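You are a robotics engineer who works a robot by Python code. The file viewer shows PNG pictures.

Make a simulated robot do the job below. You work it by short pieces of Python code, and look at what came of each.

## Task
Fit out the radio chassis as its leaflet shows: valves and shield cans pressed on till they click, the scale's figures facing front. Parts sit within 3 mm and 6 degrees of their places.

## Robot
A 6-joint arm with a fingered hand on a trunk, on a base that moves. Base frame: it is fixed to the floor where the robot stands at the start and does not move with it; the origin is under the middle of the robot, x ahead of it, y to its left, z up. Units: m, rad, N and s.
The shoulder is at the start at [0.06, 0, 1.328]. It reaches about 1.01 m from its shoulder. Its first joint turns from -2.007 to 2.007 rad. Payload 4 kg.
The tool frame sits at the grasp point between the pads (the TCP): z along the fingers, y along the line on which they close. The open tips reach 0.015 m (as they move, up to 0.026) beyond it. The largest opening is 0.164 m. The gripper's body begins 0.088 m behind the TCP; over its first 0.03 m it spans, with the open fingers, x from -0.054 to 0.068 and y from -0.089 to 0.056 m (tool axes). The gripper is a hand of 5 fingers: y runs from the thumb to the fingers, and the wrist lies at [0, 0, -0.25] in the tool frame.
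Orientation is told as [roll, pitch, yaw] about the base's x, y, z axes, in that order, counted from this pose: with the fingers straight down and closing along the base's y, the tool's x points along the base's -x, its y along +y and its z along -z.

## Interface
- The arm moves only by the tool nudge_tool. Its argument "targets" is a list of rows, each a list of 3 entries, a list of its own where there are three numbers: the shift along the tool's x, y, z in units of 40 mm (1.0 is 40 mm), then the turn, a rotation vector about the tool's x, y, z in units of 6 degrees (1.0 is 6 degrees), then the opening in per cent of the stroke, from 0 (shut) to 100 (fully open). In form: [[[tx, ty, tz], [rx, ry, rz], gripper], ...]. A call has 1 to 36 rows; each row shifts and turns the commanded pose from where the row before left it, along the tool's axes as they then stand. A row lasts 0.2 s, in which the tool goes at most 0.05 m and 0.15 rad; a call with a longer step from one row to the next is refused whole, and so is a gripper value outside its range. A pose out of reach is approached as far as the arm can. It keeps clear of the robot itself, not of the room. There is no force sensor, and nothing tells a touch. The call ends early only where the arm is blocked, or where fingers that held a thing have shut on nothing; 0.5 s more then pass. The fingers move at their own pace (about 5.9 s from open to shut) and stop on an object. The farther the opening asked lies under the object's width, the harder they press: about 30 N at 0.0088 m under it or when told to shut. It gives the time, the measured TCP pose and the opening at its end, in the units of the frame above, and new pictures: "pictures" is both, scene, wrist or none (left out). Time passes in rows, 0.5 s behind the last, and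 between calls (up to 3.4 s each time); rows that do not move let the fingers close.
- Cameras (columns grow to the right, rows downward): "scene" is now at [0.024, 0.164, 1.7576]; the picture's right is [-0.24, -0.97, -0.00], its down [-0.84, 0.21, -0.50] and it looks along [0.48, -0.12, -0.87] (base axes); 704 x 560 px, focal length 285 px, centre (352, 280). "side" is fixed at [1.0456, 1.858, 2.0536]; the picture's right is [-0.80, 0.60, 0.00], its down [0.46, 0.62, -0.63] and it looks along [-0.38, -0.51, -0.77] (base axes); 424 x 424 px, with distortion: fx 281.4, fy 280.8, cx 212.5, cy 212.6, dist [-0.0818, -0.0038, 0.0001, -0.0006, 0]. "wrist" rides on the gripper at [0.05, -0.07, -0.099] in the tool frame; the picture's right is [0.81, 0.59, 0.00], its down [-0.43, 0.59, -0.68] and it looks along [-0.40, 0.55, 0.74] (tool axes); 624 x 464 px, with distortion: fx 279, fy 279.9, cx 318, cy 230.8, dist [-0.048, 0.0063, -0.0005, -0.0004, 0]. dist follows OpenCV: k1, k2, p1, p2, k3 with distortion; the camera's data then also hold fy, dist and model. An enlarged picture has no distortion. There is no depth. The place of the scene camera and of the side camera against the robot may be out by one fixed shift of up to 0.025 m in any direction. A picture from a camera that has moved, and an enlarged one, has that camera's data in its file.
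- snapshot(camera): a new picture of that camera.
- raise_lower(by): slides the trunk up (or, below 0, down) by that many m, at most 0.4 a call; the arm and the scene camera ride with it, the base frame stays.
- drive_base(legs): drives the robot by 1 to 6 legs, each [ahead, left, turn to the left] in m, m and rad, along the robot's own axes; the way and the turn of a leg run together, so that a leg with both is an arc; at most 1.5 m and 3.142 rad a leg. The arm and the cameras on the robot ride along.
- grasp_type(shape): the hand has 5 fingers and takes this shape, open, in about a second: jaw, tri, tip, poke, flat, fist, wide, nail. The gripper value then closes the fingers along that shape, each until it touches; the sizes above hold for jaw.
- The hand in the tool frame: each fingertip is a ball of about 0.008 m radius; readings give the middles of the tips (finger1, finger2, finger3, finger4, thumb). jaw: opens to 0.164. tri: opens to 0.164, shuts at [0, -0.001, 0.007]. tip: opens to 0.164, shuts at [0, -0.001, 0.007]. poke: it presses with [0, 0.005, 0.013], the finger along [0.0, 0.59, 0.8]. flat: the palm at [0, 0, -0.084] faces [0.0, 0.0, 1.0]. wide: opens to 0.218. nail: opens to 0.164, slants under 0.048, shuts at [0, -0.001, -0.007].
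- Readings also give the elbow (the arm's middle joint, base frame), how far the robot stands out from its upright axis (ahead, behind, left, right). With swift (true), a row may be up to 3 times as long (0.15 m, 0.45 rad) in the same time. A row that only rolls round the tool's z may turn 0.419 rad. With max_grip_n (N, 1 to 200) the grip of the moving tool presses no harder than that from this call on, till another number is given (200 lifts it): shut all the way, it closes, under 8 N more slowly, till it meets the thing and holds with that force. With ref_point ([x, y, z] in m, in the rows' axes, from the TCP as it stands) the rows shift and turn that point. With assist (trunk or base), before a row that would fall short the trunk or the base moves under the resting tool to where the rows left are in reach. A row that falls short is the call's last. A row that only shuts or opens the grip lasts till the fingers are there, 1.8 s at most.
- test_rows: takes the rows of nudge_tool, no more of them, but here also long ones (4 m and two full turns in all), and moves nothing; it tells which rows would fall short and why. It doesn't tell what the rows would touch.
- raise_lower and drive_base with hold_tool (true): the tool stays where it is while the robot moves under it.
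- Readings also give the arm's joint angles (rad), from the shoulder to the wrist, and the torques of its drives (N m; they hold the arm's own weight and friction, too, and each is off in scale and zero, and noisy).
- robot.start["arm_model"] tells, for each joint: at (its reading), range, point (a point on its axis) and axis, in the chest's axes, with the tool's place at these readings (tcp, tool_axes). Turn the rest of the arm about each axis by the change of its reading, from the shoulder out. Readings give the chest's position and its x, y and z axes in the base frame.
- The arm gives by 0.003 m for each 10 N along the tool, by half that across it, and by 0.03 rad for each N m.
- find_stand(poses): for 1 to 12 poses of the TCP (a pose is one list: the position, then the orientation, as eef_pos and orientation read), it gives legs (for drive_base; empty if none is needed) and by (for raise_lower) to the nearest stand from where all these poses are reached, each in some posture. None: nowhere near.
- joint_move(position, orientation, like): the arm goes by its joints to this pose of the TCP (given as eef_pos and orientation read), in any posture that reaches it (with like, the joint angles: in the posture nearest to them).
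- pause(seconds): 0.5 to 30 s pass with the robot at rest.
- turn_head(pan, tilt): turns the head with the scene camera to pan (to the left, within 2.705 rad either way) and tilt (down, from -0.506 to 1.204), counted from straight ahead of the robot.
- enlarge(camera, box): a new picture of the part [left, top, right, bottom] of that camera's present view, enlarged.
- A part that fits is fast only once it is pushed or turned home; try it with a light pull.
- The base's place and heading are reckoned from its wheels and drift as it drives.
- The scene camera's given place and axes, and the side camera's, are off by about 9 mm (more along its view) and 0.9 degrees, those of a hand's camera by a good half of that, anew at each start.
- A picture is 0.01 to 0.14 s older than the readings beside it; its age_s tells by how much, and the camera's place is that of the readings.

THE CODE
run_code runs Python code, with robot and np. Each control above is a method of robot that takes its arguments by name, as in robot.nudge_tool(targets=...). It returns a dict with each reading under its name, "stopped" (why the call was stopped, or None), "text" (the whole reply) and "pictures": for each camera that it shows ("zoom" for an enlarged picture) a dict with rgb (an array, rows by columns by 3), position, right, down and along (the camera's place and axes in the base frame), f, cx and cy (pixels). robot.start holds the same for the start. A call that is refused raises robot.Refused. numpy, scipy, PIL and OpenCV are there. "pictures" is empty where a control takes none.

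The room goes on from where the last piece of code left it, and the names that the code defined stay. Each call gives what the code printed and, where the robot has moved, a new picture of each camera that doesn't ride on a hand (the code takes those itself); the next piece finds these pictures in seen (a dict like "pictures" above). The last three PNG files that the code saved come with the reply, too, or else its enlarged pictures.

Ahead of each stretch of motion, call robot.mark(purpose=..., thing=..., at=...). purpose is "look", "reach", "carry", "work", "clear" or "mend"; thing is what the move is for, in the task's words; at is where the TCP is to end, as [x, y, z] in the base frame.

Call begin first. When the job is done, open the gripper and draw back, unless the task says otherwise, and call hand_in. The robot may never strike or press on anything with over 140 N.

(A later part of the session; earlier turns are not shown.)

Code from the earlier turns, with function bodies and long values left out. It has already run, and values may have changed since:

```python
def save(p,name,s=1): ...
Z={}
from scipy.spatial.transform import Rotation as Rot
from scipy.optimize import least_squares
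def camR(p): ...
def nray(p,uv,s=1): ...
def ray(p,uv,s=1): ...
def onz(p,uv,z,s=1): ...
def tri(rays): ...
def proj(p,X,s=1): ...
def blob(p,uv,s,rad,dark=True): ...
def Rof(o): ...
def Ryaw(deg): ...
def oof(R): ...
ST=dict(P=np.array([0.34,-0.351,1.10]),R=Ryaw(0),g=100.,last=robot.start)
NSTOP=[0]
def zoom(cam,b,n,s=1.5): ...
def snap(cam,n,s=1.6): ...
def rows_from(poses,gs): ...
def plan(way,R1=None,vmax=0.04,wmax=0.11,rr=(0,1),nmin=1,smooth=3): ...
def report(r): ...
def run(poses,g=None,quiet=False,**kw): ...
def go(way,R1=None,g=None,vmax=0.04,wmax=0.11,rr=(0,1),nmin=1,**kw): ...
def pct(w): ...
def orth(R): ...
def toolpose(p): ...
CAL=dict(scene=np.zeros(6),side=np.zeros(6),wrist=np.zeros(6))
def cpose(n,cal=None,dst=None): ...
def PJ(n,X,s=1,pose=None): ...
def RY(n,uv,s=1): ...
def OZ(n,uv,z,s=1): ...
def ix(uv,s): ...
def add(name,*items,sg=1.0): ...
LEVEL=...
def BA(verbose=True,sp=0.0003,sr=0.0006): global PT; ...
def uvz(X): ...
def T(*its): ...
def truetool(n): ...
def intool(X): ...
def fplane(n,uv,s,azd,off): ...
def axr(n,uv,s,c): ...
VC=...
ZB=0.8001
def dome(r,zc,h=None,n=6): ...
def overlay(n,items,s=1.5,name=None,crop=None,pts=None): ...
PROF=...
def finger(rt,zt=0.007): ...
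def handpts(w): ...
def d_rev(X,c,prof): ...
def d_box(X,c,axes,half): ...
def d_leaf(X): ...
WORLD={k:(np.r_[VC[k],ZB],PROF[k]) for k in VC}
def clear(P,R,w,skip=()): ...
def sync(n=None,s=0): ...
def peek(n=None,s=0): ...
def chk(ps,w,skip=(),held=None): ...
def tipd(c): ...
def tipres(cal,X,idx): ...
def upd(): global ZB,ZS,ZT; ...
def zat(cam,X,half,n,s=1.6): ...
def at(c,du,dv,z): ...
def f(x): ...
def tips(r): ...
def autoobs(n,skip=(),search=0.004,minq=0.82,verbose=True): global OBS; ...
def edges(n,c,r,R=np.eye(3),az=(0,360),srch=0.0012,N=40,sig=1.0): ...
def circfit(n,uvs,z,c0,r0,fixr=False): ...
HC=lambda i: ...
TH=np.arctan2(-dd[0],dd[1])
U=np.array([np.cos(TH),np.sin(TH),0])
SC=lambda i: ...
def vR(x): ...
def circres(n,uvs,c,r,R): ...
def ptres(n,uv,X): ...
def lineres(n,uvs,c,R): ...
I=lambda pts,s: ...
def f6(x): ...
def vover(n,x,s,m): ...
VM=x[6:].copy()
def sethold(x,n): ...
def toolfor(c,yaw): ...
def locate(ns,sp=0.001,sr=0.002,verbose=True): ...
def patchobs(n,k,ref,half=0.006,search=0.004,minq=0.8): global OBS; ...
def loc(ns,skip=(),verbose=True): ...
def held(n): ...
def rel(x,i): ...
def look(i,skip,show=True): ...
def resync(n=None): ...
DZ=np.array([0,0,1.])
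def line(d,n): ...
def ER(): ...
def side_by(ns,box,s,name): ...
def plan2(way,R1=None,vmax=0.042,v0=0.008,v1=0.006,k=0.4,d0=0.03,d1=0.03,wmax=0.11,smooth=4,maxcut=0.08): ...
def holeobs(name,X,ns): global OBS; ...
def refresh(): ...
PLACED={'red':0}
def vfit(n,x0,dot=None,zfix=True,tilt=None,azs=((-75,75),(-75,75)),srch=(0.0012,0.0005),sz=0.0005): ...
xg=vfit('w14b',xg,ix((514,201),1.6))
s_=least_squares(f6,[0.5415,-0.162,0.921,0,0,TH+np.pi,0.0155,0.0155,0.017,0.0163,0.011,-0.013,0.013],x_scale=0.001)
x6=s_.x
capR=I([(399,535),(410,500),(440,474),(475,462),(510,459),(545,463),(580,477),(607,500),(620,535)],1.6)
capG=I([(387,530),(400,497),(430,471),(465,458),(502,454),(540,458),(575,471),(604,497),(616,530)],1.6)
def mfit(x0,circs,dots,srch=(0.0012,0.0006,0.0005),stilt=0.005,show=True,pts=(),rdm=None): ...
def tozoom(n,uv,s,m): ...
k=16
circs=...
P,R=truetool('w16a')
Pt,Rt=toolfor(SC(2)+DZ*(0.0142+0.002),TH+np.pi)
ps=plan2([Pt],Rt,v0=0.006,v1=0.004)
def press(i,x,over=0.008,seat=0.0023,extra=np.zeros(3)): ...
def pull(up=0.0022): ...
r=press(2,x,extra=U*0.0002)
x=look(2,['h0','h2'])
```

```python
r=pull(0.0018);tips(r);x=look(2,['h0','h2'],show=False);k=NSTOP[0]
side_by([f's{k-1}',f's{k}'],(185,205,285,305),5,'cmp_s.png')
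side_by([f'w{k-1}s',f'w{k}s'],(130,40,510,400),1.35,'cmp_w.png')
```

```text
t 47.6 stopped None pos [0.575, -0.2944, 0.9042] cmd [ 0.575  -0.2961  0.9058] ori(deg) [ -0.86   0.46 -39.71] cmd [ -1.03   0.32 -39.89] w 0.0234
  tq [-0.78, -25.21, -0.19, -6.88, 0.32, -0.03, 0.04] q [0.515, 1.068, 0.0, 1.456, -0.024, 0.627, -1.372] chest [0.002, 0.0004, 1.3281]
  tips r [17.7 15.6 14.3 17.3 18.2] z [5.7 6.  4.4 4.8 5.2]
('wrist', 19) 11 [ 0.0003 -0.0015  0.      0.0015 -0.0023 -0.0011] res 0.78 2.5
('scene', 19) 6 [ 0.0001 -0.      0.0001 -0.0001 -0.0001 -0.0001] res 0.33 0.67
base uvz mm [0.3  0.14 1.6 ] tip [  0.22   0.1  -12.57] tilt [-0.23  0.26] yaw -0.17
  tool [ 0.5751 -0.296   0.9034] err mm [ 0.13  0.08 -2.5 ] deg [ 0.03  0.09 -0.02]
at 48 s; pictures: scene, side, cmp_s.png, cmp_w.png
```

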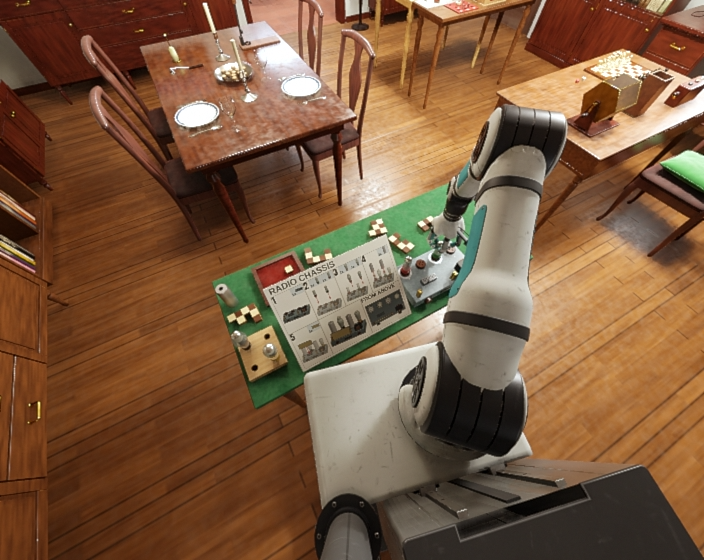

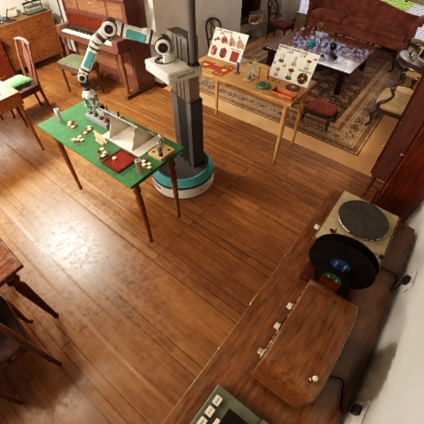

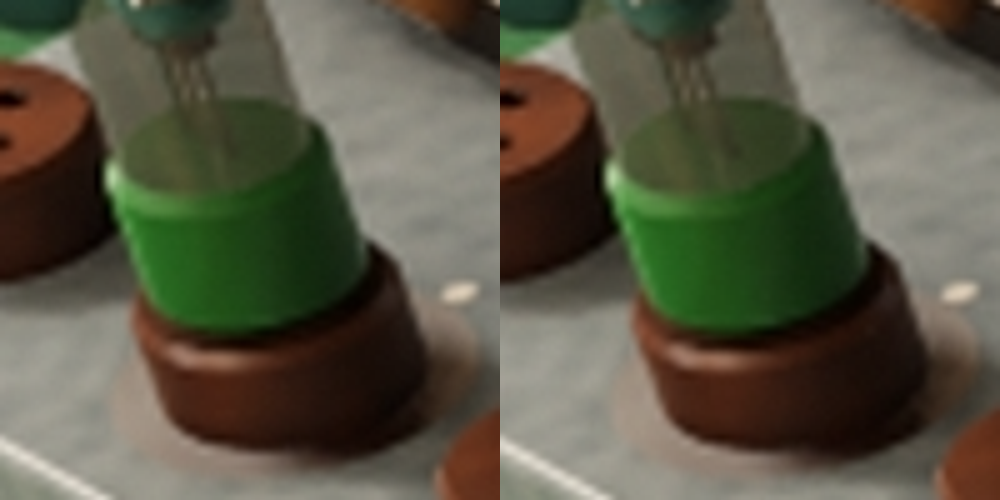

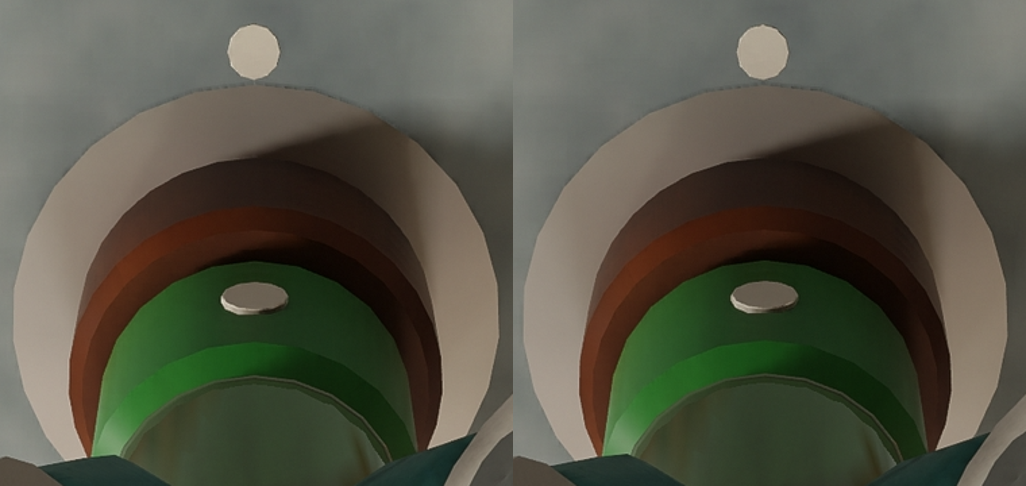

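```python
PLACED['green']=2;refresh()
for k,i,zt,w,ys in[('yellow',3,0.080,0.051,range(-100,-20,5)),('black',1,0.076,0.055,range(-15,60,5))]:
    print(k)
    for y in ys:
        y2=y+195-dict(yellow=171,black=265)[k]
        print(y,clear(np.r_[VC[k],ZB+zt],Ryaw(y),w,[k]),'| socket',round(y2),clear(SC(i)+DZ*zt,Ryaw(y2),w))
zoom('side',[140,125,178,165],'sv19',0);overlay('sv19',[WORLD['yellow'],WORLD['black']],2.4);save(Z['sv19'],'sv19.png',2.4)
```

```text
yellow
-100 {'leaf': (3.7, 'f3.1')} | socket -76 {'leaf': (200.1, 'f1.0'), 'green': (11.6, 'f1.1')}
-95 {'leaf': (4.2, 'f3.1')} | socket -71 {'leaf': (202.5, 'f1.0'), 'green': (14.5, 'f1.1')}
-90 {'leaf': (5.1, 'f3.1')} | socket -66 {'leaf': (205.3, 'f1.0')}
-85 {'leaf': (6.7, 'f3.0')} | socket -61 {'leaf': (208.6, 'f1.0')}
-80 {'leaf': (9.5, 'f3.0')} | socket -56 {'leaf': (205.4, 'f2.0')}
-75 {'leaf': (13.3, 'f3.0')} | socket -51 {'leaf': (202.6, 'f2.0')}
-70 {'leaf': (16.4, 'f4.2')} | socket -46 {'leaf': (200.1, 'f2.0')}
-65 {'leaf': (13.7, 'f4.2')} | socket -41 {'leaf': (198.2, 'f2.0'), 'green': (13.4, 'f2.1')}
-60 {'leaf': (11.0, 'f4.1')} | socket -36 {'leaf': (196.8, 'f2.0'), 'green': (10.7, 'f2.1')}
-55 {'leaf': (8.4, 'f4.1')} | socket -31 {'leaf': (195.8, 'f2.0'), 'green': (8.7, 'f2.1')}
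-50 {'leaf': (6.3, 'f4.1')} | socket -26 {'leaf': (195.5, 'f2.0'), 'green': (7.4, 'f2.1')}
-45 {'leaf': (4.8, 'f4.1')} | socket -21 {'leaf': (195.6, 'f2.0'), 'green': (7.0, 'f2.1')}
-40 {'leaf': (4.1, 'f4.1')} | socket -16 {'leaf': (196.3, 'f2.0'), 'green': (7.4, 'f2.1')}
-35 {'leaf': (3.7, 'f4.1')} | socket -11 {'leaf': (197.5, 'f2.0'), 'green': (8.6, 'f2.1')}
-30 {'leaf': (3.6, 'f4.1')} | socket -6 {'leaf': (199.2, 'f2.0'), 'green': (10.6, 'f2.1')}
-25 {'leaf': (3.9, 'f4.1')} | socket -1 {'leaf': (201.5, 'f2.0'), 'green': (13.3, 'f2.1')}
black
-15 {'leaf': (64.9, 'th.0')} | socket -85 {'leaf': (59.3, 'f1.0'), 'red': (4.3, 'f1.1')}
-10 {'leaf': (62.4, 'th.0')} | socket -80 {'leaf': (61.8, 'f1.0'), 'red': (6.4, 'f1.1'), 'green': (12.7, 'f4.1')}
-5 {'leaf': (60.4, 'th.0')} | socket -75 {'leaf': (64.7, 'f1.1'), 'red': (9.2, 'f1.1'), 'green': (9.3, 'f4.1')}
0 {'leaf': (59.1, 'th.0')} | socket -70 {'leaf': (67.9, 'f1.1'), 'red': (12.7, 'f1.1'), 'green': (6.4, 'f4.1')}
5 {'leaf': (58.4, 'th.0')} | socket -65 {'leaf': (71.0, 'f2.0'), 'green': (4.3, 'f4.1')}
10 {'leaf': (58.4, 'th.0')} | socket -60 {'leaf': (67.2, 'f2.0'), 'green': (3.2, 'f4.1')}
15 {'leaf': (59.2, 'th.0')} | socket -55 {'leaf': (63.8, 'f2.0'), 'green': (3.1, 'f4.1')}
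20 {'leaf': (56.4, 'cam')} | socket -50 {'leaf': (61.0, 'f2.0'), 'green': (3.9, 'f4.1')}
25 {'leaf': (50.5, 'cam')} | socket -45 {'leaf': (58.6, 'f2.0'), 'red': (13.4, 'f2.2'), 'green': (5.8, 'f4.1')}
30 {'leaf': (45.0, 'cam')} | socket -40 {'leaf': (56.9, 'f2.0'), 'red': (9.9, 'f2.1'), 'green': (8.5, 'f4.1')}
35 {'leaf': (39.9, 'cam')} | socket -35 {'leaf': (55.8, 'f2.0'), 'red': (6.9, 'f2.1'), 'green': (11.8, 'f4.1')}
40 {'leaf': (35.4, 'cam')} | socket -30 {'leaf': (55.4, 'f2.0'), 'red': (4.7, 'f2.1')}
45 {'leaf': (31.5, 'cam')} | socket -25 {'leaf': (55.8, 'f2.0'), 'red': (3.4, 'f2.1')}
50 {'leaf': (28.5, 'cam')} | socket -20 {'leaf': (56.8, 'f2.0'), 'red': (3.1, 'f2.1')}
55 {'leaf': (26.5, 'cam')} | socket -15 {'leaf': (58.4, 'f2.0'), 'red': (3.8, 'f2.1')}
at 48 s; pictures: sv19_o.png, sv19.png
```

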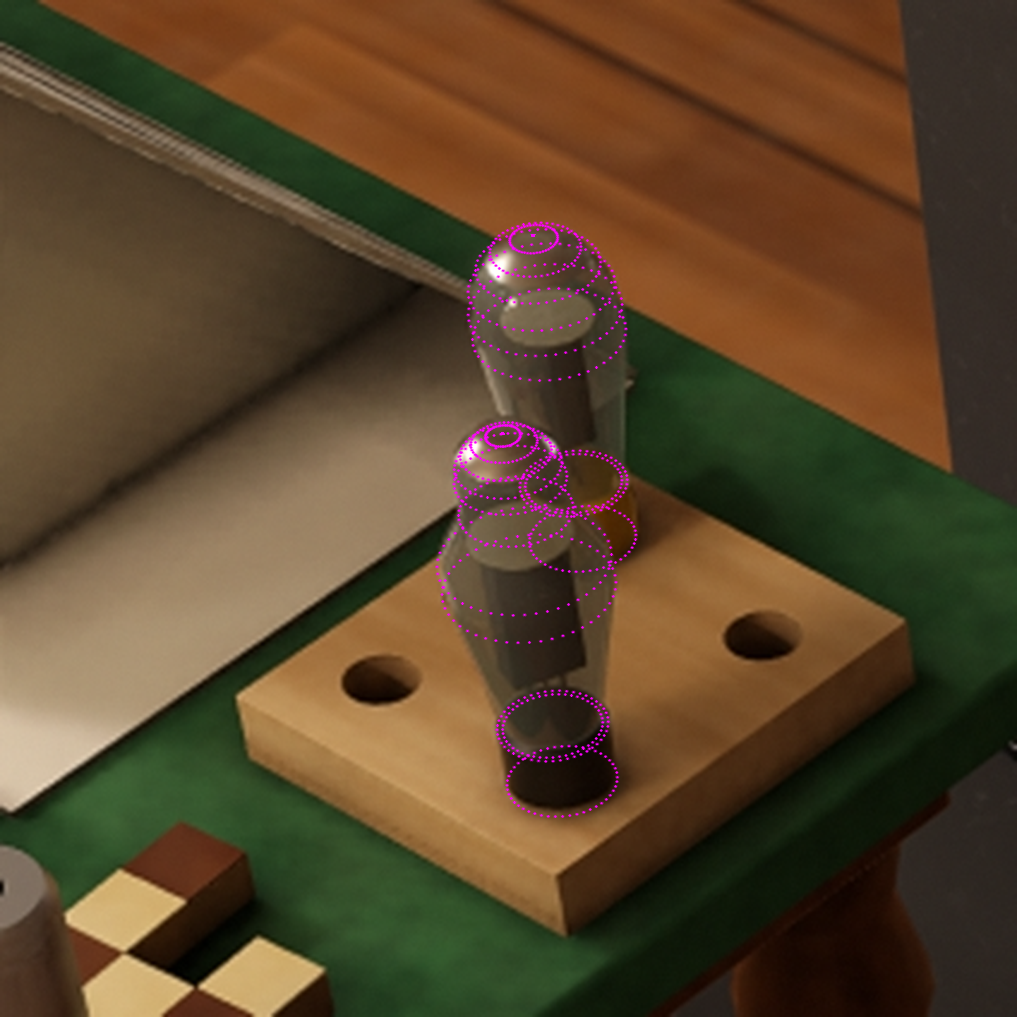

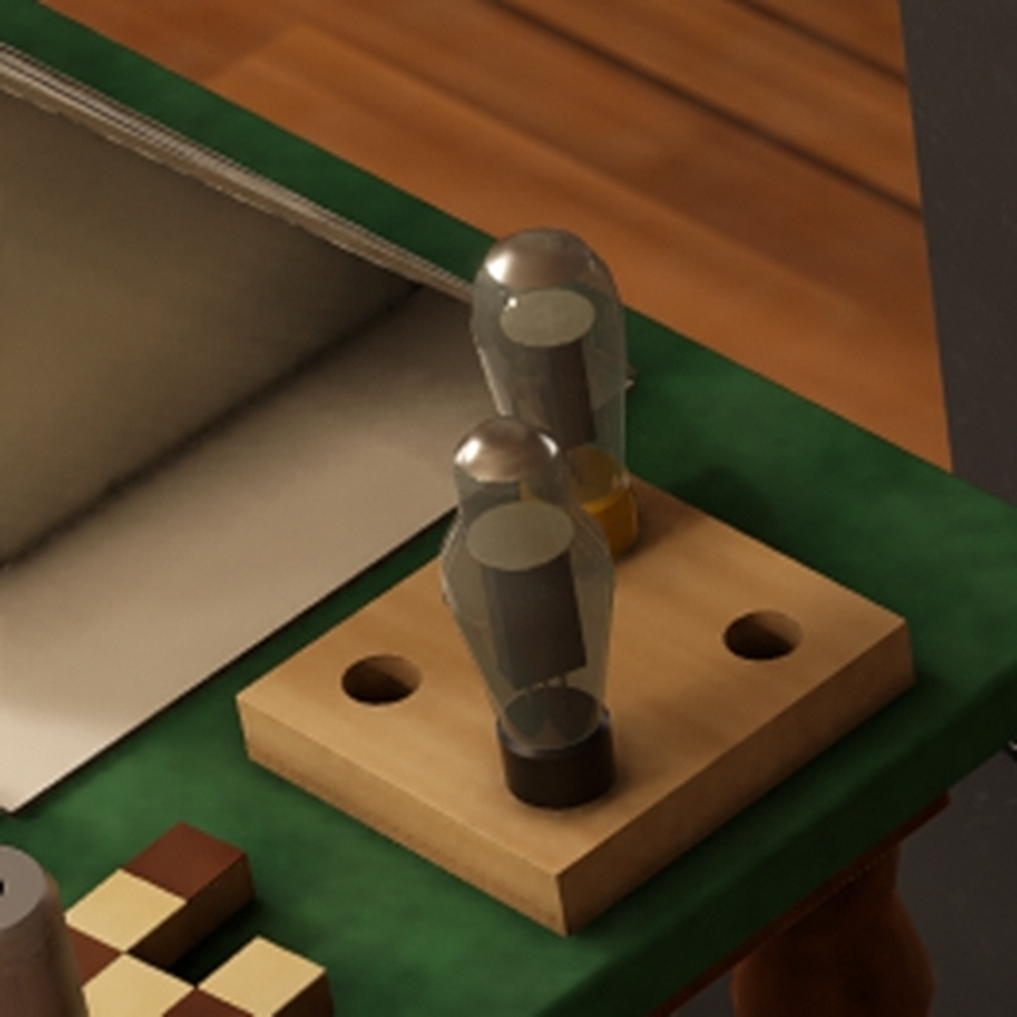

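```python
robot.mark(purpose='clear',thing='green valve',at=(ST['P']+DZ*0.03).tolist())
r=run([(ST['P'],ST['R'])],pct(0.0345));tips(r)
G=np.r_[VC['yellow'],ZB]
ps=plan2([ST['P']+DZ*0.125,G+[0,0,0.225],G+[0,0,0.132]],Ryaw(-70),d0=0.06,d1=0.05)
m=min(chk(ps[:3],0.034),chk(ps,0.052))
if m>2 and r['grip_width']>0.030:
    robot.mark(purpose='reach',thing='yellow valve',at=(G+DZ*0.079).tolist())
    r=run(ps,pct(0.052));tips(r);k=NSTOP[0];peek(f'w{k}',1.6);print(k)
    zoom('wrist',[205,50,435,240],f'w{k}r',0);overlay(f'w{k}r',[WORLD['yellow']],1.6,pts=[PT['holeR'],PT['blkFR']])
    zoom('wrist',[265,75,372,155],f'w{k}b',1.6)
```

```text
t 49.0 stopped None pos [0.5754, -0.2953, 0.9075] cmd [ 0.575  -0.2961  0.9058] ori(deg) [ -0.86   0.34 -39.71] cmd [ -1.03   0.32 -39.89] w 0.0342
  tq [0.26, -22.5, 0.05, -5.9, 0.03, 0.02, 0.04] q [0.515, 1.063, 0.0, 1.459, -0.023, 0.627, -1.374] chest [0.0019, 0.0009, 1.3284]
  tips r [24.3 23.9 23.7 24.6 24.8] z [5.9 5.9 5.6 6.2 5.5]
rows 3 {'leaf': (131.6, 'f2.0', [0.575, -0.296, 0.909]), 'green': (2.9, 'f4.2', [0.575, -0.296, 0.909])}
every row is in reach
rows 25 {'leaf': (30.8, 'f3.1', [0.344, 0.34, 0.931]), 'green': (11.9, 'f4.2', [0.575, -0.296, 0.909])}
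every row is in reach
t 55.0 stopped None pos [0.3435, 0.3387, 0.9356] cmd [0.3445 0.3398 0.9308] ori(deg) [  0.06   0.11 -69.67] cmd [  0.   0. -70.] w 0.0522
  tq [0.07, -18.12, -0.16, -3.58, 0.09, -0.1, 0.0] q [-0.871, 0.764, 0.0, 2.049, 0.014, 0.325, 0.504] chest [0.0014, 0.0026, 1.3277]
  tips r [33.5 33.7 33.  34.9 33.7] z [6.5 6.5 5.5 6.1 6.2]
  true [0.3452 0.3402 0.9328] [  0.05   0.25 -69.71] err mm [0.8 0.5 2. ] deg [0.25 0.04 0.29]
21
at 55 s; pictures: scene, side, w21.png, w21r_o.png, w21b.png
```

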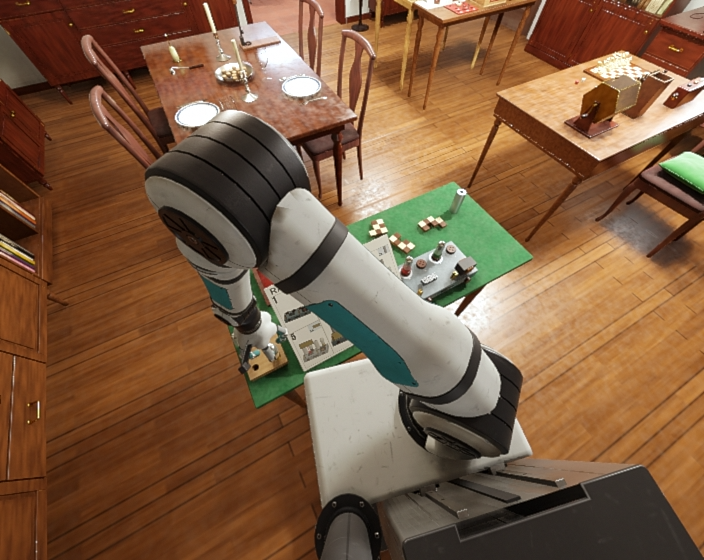

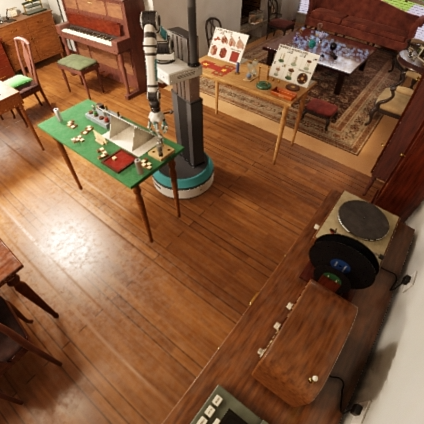

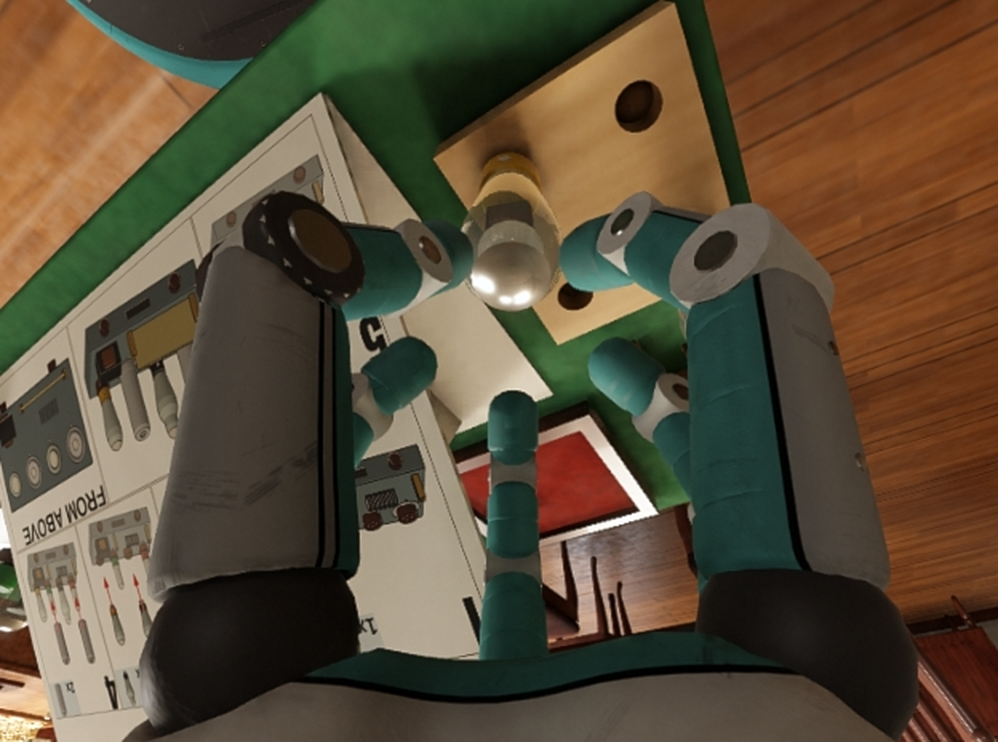

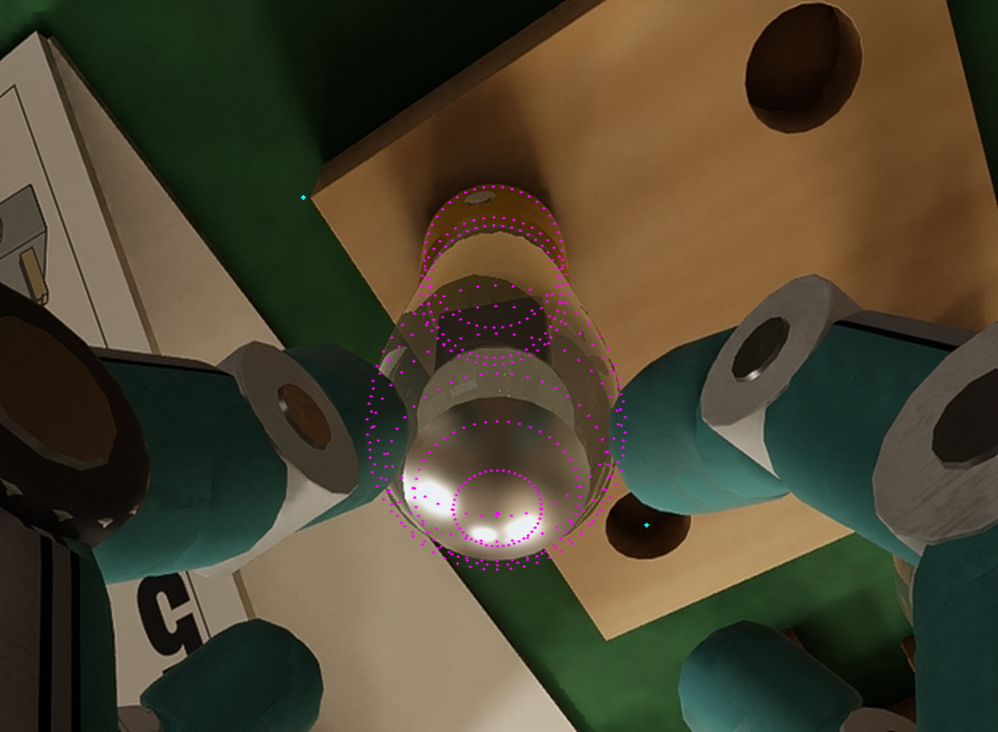

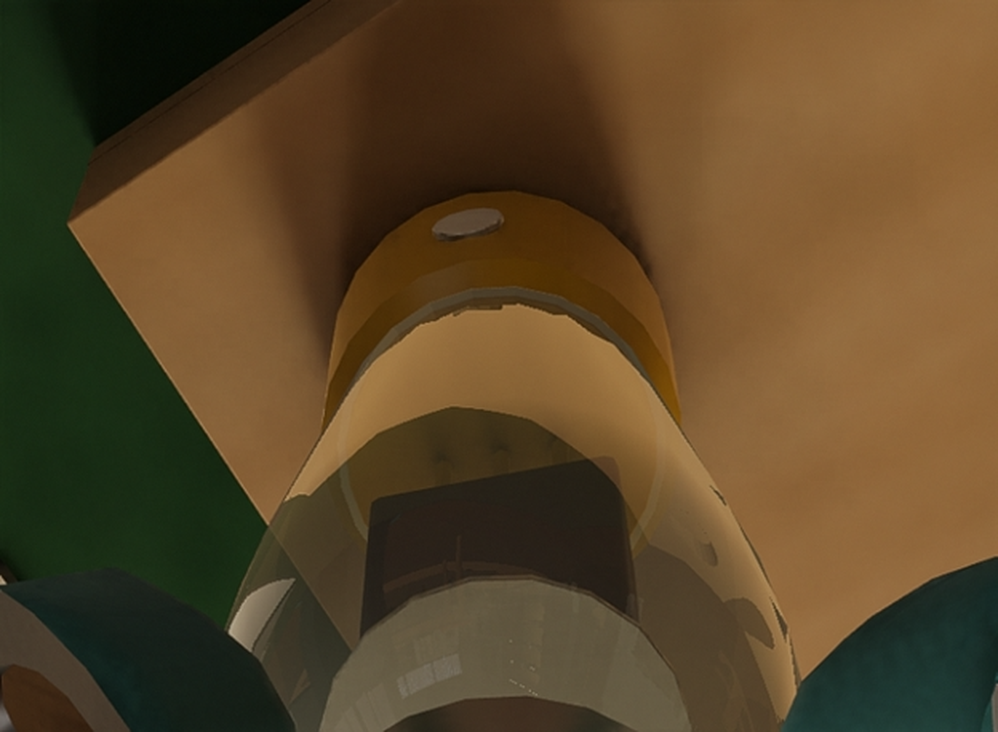

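```python
zoom('wrist',[290,0,500,160],'w21h',0)
add('holeR',('w21r',(648,525),1.6));add('blkFR',('w21b',(68,222),1.6),sg=3);add('blkBR',('w21r',(607,640),1.6),sg=1.5);add('LBL',('w21r',(36,31),1.6),sg=1.5)
holeobs('holeG',np.r_[0.3252,0.4074,ZB],['w21h','sv19']);add('dotY',('w21b',(468,223),1.6),('v0',(742,552),1.5))
LEVEL.append(['holeG','holeR','blkBR'])
import time;t0=time.time();BA(0,sp=0.0011,sr=0.002);upd();refresh();print(time.time()-t0,CAL['wrist'],ZB,ZS,truetool('w21')[0],PT['holeG'],PT['holeR'],VC)
xy_=vfit('w21b',[*VC['yellow'],ZB+0.0026,0,0,np.radians(175)],ix((468,223),1.6),azs=((-75,75),None))
vover('w21b',xy_,1.6,VM)
capY=I([(402,478),(415,440),(445,411),(497,397),(545,406),(578,436),(591,478)],1.6)
s=least_squares(lambda y:circres('w21r',capY,xy_[:3]+DZ*y[1],y[0],np.eye(3))*1000,[0.015,0.09],x_scale=0.001);print(s.x,s.fun.round(2));CAPY=s.x
print([axr('w21b',uv,1.6,xy_[:2]) for uv in [(229,630),(800,675),(284,497),(720,490)]])
if np.linalg.norm(xy_[:2]-VC['yellow'])<0.002:
    resync('w21');G=np.r_[xy_[:2],ZB];WORLD['yellow']=(G,PROF['yellow'])
    ps=plan2([G+DZ*0.115,G+DZ*0.0795],Ryaw(-70),v0=0.012,v1=0.006)
    if chk(ps,0.051)>2.5:
        r=run(ps);peek('w22',0)
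        zoom('wrist',[195,85,445,285],'w22r',0);zoom('wrist',[265,105,372,185],'w22b',0)
        vover('w22b',xy_,1.6,VM);overlay('w22r',[WORLD['yellow']],1.6,pts=[PT['blkFR']])
```

```text
w21h [0.3259 0.4074 0.7988] 0.0111 0.036
sv19 [0.3257 0.4067 0.7988] 0.0108 0.12
2.5510003566741943 [-0.0021  0.0015  0.0003  0.0024  0.0028 -0.005 ] 0.7990945982224801 0.8368379412275105 [0.3449 0.3396 0.9329] [0.3254 0.4066 0.7991] [0.4207 0.3601 0.7991] {'red': array([0.4214, 0.3616]), 'black': array([0.4031, 0.4287]), 'green': array([0.3256, 0.4078]), 'yellow': array([0.3442, 0.3396])}
vfit [0.3433 0.3392 0.8017] [ -0.    -0.   174.83] med 0.022 dot res [0.02 0.51] 40 0
[0.0142 0.0925] [-0.11 -0.28 -0.18 -0.08  0.32  0.19  0.13]
[(-0.02, 0.8646), (0.0208, 0.8735), (-0.0176, 0.8386), (0.0176, 0.8385)]
rows 5 {'leaf': (16.4, 'f4.2', [0.343, 0.339, 0.879]), 'yellow': (4.5, 'f4.2', [0.343, 0.339, 0.885])}
every row is in reach
t 56.4 stopped None pos [0.3417, 0.3409, 0.8793] cmd [0.3433 0.3392 0.8786] ori(deg) [  0.23  -0.23 -70.24] cmd [  0.   0. -70.] w 0.0522
  tq [0.24, -18.95, 0.28, -3.0, 0.06, -0.17, 0.0] q [-0.881, 0.911, 0.0, 1.986, -0.016, 0.239, 0.552] chest [0.0016, 0.0029, 1.3277]
  true [0.342  0.3399 0.8786] [  0.27  -0.26 -70.26] err mm [-1.4  0.7 -0. ] deg [-0.15 -0.34 -0.26]
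at 56 s; pictures: scene, side, w21b_o.png, w22b_o.png, w22r_o.png
```

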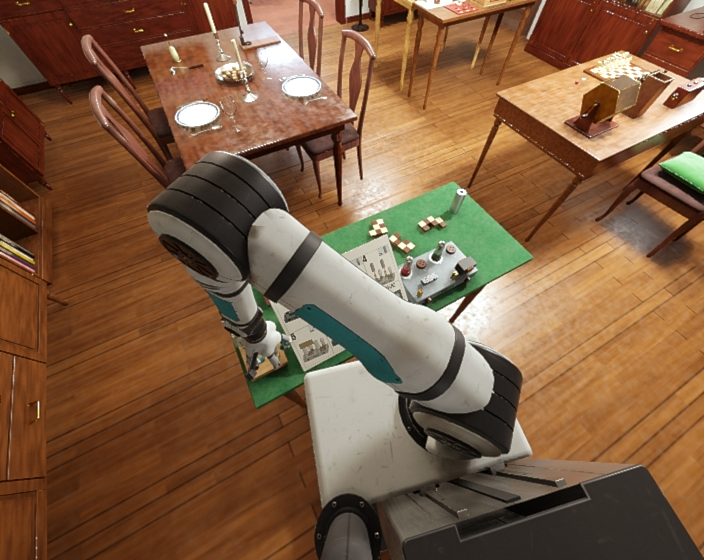

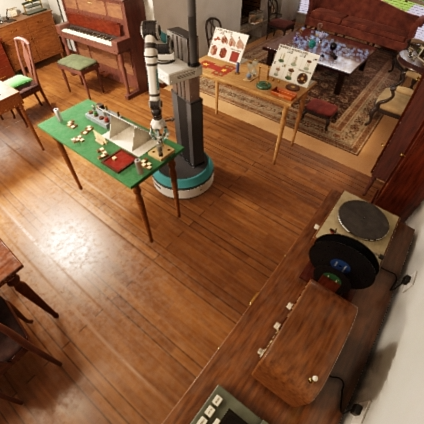

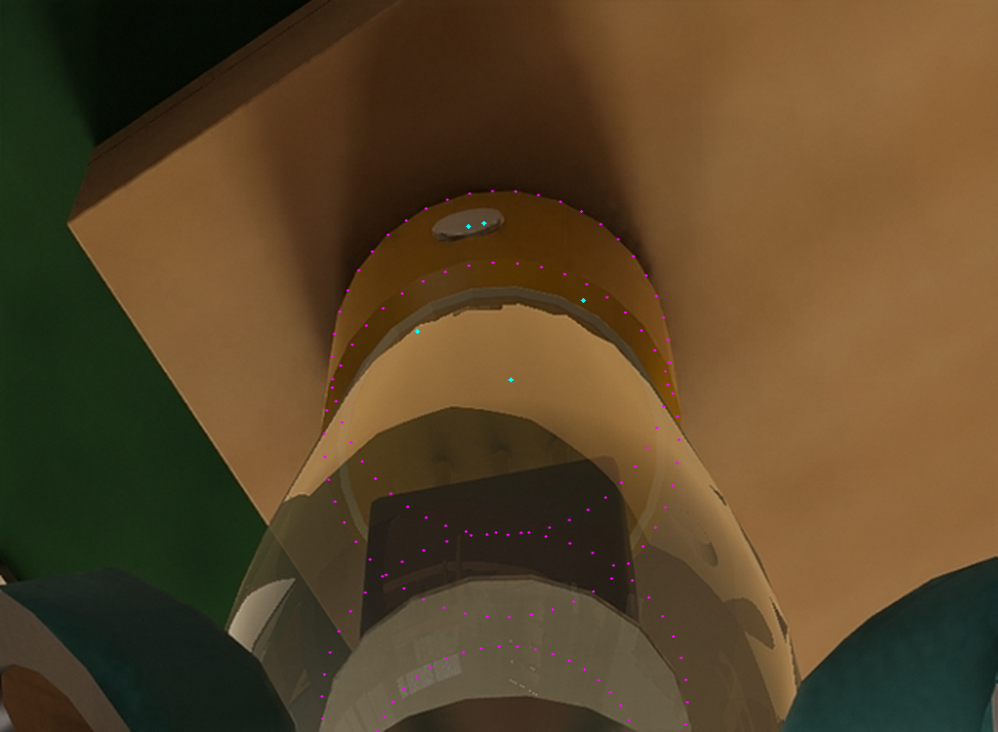

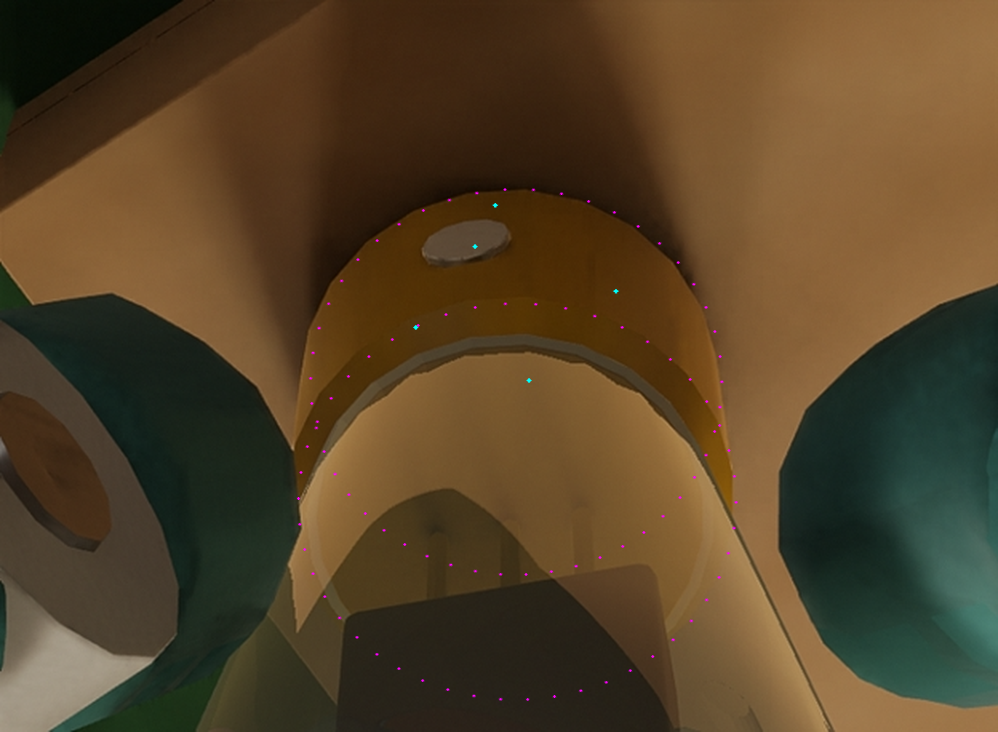

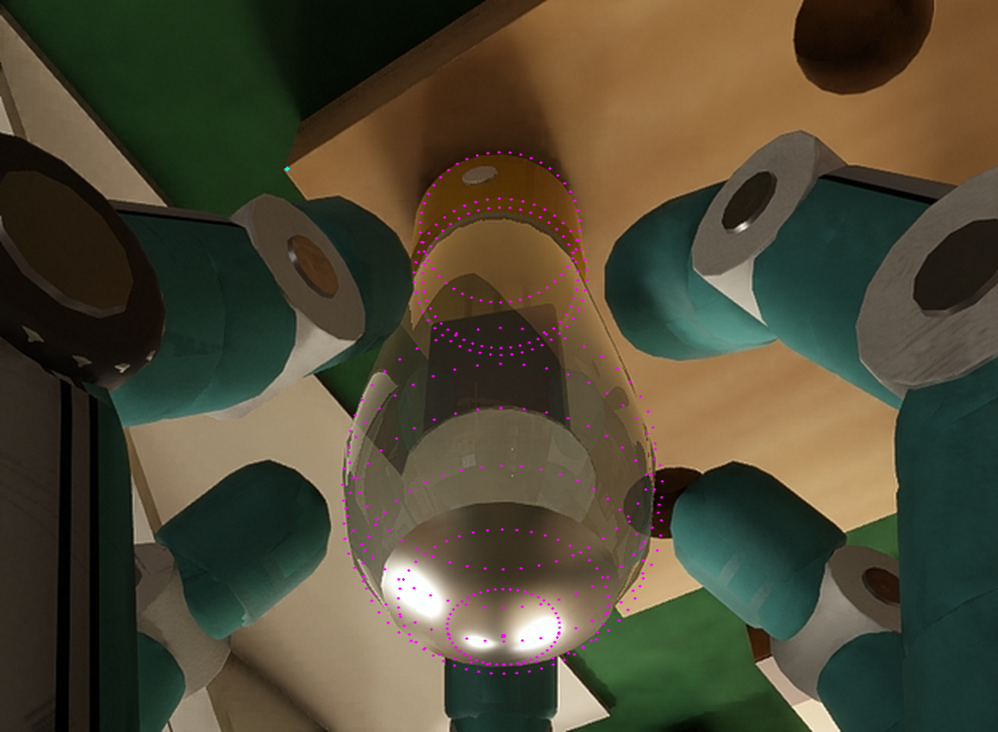

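```python
add('blkFR',('w22r',(287,168),1.6),sg=1.5);add('dotY',('w22b',(466,241),1.6));add('blkBR',('w22r',(623,617),1.6),sg=2);locate(['w22r','w22b'])
P,R=truetool('w22');print(P,np.degrees(oof(R)));resync('w22')
xy_=vfit('w22b',xy_,ix((466,241),1.6),azs=((-75,75),(-60,60)));print(xy_[:3]-P)
def envelope(n,uvs,s,c,zs):
    return np.array([min(np.linalg.norm(OZ(n,uv,ZB+z,s)[:2]-c[:2]) for uv in uvs) for z in zs])
zs=np.arange(0.04,0.1,0.005)
print(zs);print(envelope('w22r',[(398,320),(376,375),(352,430),(344,485),(352,545),(368,582),(385,610),(430,645),(500,661)],1.6,xy_,zs));print(envelope('w22r',[(600,310),(628,370),(648,425),(654,480),(647,545),(636,580),(618,610),(570,647),(500,661)],1.6,xy_,zs))
capY2=I([(382,585),(395,548),(430,519),(500,502),(565,515),(605,548),(618,585)],1.6)
s=least_squares(lambda y:circres('w22r',capY2,xy_[:3]+DZ*y[1],y[0],np.eye(3))*1000,[0.015,0.09],x_scale=0.001);print(s.x,s.fun.round(2))
zat('side',np.r_[VC['yellow'],0.86],16,'s22',2.4)
```

```text
('wrist', 22) 3 [ 0.0005  0.0005 -0.      0.0001  0.0002  0.    ] res 0.61 1.24
[0.3424 0.3403 0.8789] [  0.2698  -0.2504 -70.2548]
vfit [0.3435 0.3391 0.8017] [ -0.   -0.  175.1] med 0.074 dot res [0.02 0.19] 40 40
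[ 0.0011 -0.0011 -0.0772]
[0.04  0.045 0.05  0.055 0.06  0.065 0.07  0.075 0.08  0.085 0.09  0.095]
[0.0161 0.0166 0.0175 0.0182 0.0185 0.0194 0.0203 0.0207 0.0201 0.0189 0.0169 0.0134]
[0.017  0.0176 0.0187 0.0195 0.0198 0.0207 0.0209 0.0209 0.0204 0.0193 0.0177 0.0134]
[0.014  0.0928] [-0.14 -0.18 -0.15  0.04  0.18  0.07  0.2 ]
at 56 s; pictures: s22.png
```

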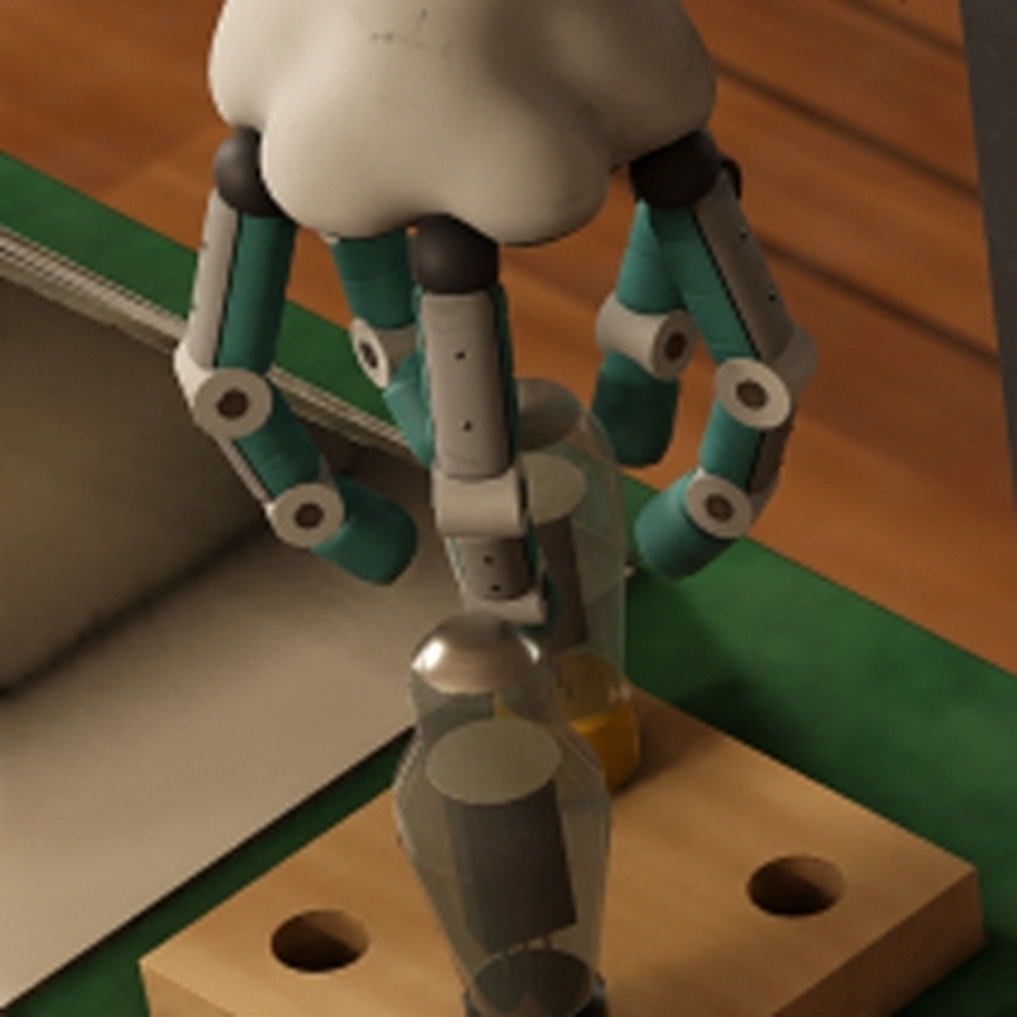

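```python
Pg=np.r_[xy_[:2],P[2]]
r=run([(Pg,R)]*2,[ST['g'],0.],max_grip_n=20);tips(r)
zoom('wrist',[195,85,445,285],'w23r',1.6);zoom('wrist',[265,105,372,185],'w23b',0)
```

```text
t 58.0 stopped None pos [0.3417, 0.3385, 0.8794] cmd [0.3435 0.3391 0.8789] ori(deg) [  0.29  -0.11 -70.36] cmd [  0.27  -0.25 -70.25] w 0.0371
  tq [0.36, -19.16, -0.02, -2.94, 0.02, -0.02, 0.05] q [-0.878, 0.911, 0.0, 1.986, -0.016, 0.239, 0.546] chest [0.0015, 0.0028, 1.3276]
  tips r [26.4 25.5 24.6 24.5 25.4] z [5.7 5.9 6.5 6.1 5.7]
at 58 s; pictures: scene, side, w23r.png
```

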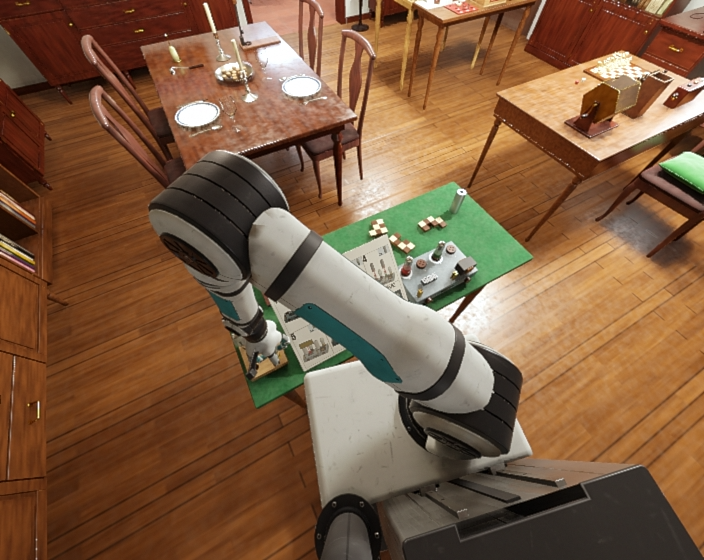

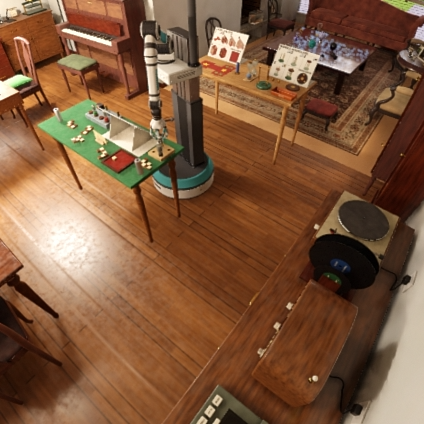

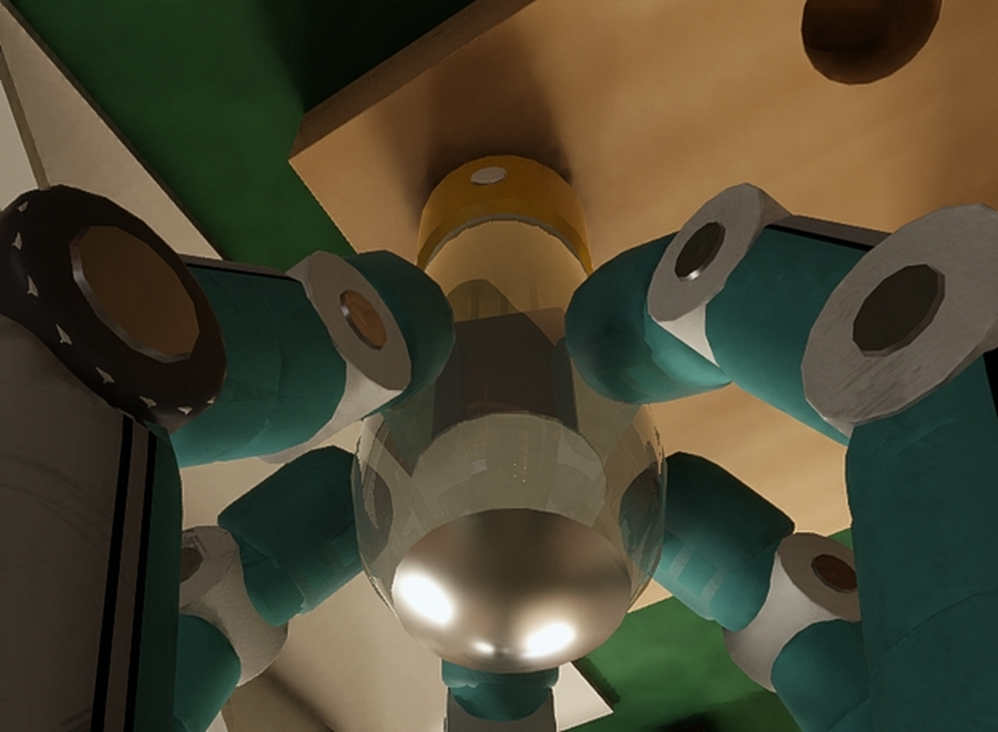

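```python
del WORLD['yellow']
yaw=-70.25+np.degrees(TH)+180-173.8;S=SC(3)
ps=plan2([ST['P']+DZ*0.20,S+DZ*0.25,S+DZ*(0.076+0.0142+0.013)],Ryaw(yaw),d0=0.12,d1=0.05,v0=0.006)
if chk(ps,0.036,held=(0.093,0.02))>8:
    robot.mark(purpose='carry',thing='yellow valve',at=(S+DZ*0.078).tolist())
    r=run(ps);tips(r)
    ST['hp']=np.array([-0.0005,0.0005,0.076]);ST['hR']=ST['R'].T@Rot.from_euler('z',TH+np.pi).as_matrix()
    x=look(3,['h0','h2','h3']);zoom('wrist',[195,85,445,285],f'w{NSTOP[0]}r',0);print(NSTOP)
```

```text
rows 31 {'leaf': (20.1, 'f3.0', [0.343, 0.339, 0.881]), 'held-leaf': (39.3, '', [0.343, 0.339, 0.936])}
every row is in reach
t 65.4 stopped None pos [0.5939, -0.364, 0.939] cmd [ 0.5935 -0.3645  0.94  ] ori(deg) [ -0.17   0.23 -49.05] cmd [  0.     0.   -49.04] w 0.0363
  tq [0.34, -24.32, 0.2, -7.0, 0.0, 0.09, 0.05] q [0.599, 1.108, 0.0, 1.253, 0.002, 0.784, -1.314] chest [0.0018, -0.0, 1.3271]
  tips r [26.4 25.5 24.6 25.2 26.1] z [5.7 5.9 6.5 6.1 5.9]
('wrist', 24) 8 [ 0.     -0.0005 -0.0007  0.0003  0.0002  0.    ] res 0.44 1.04
('scene', 24) 1 [-0.     -0.      0.      0.     -0.0001 -0.    ] res 0.0 0.0
base uvz mm [ 1.55  0.08 25.11] tip [ 1.5   0.12 10.95] tilt [0.11 0.2 ] yaw -0.03
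  tool [ 0.5945 -0.3641  0.938 ] err mm [ 1.03  0.39 -2.08] deg [ 0.11  0.2  -0.03]
[24]
at 65 s; pictures: scene, side, w24s_o.png, c24_o.png, s24_o.png
```

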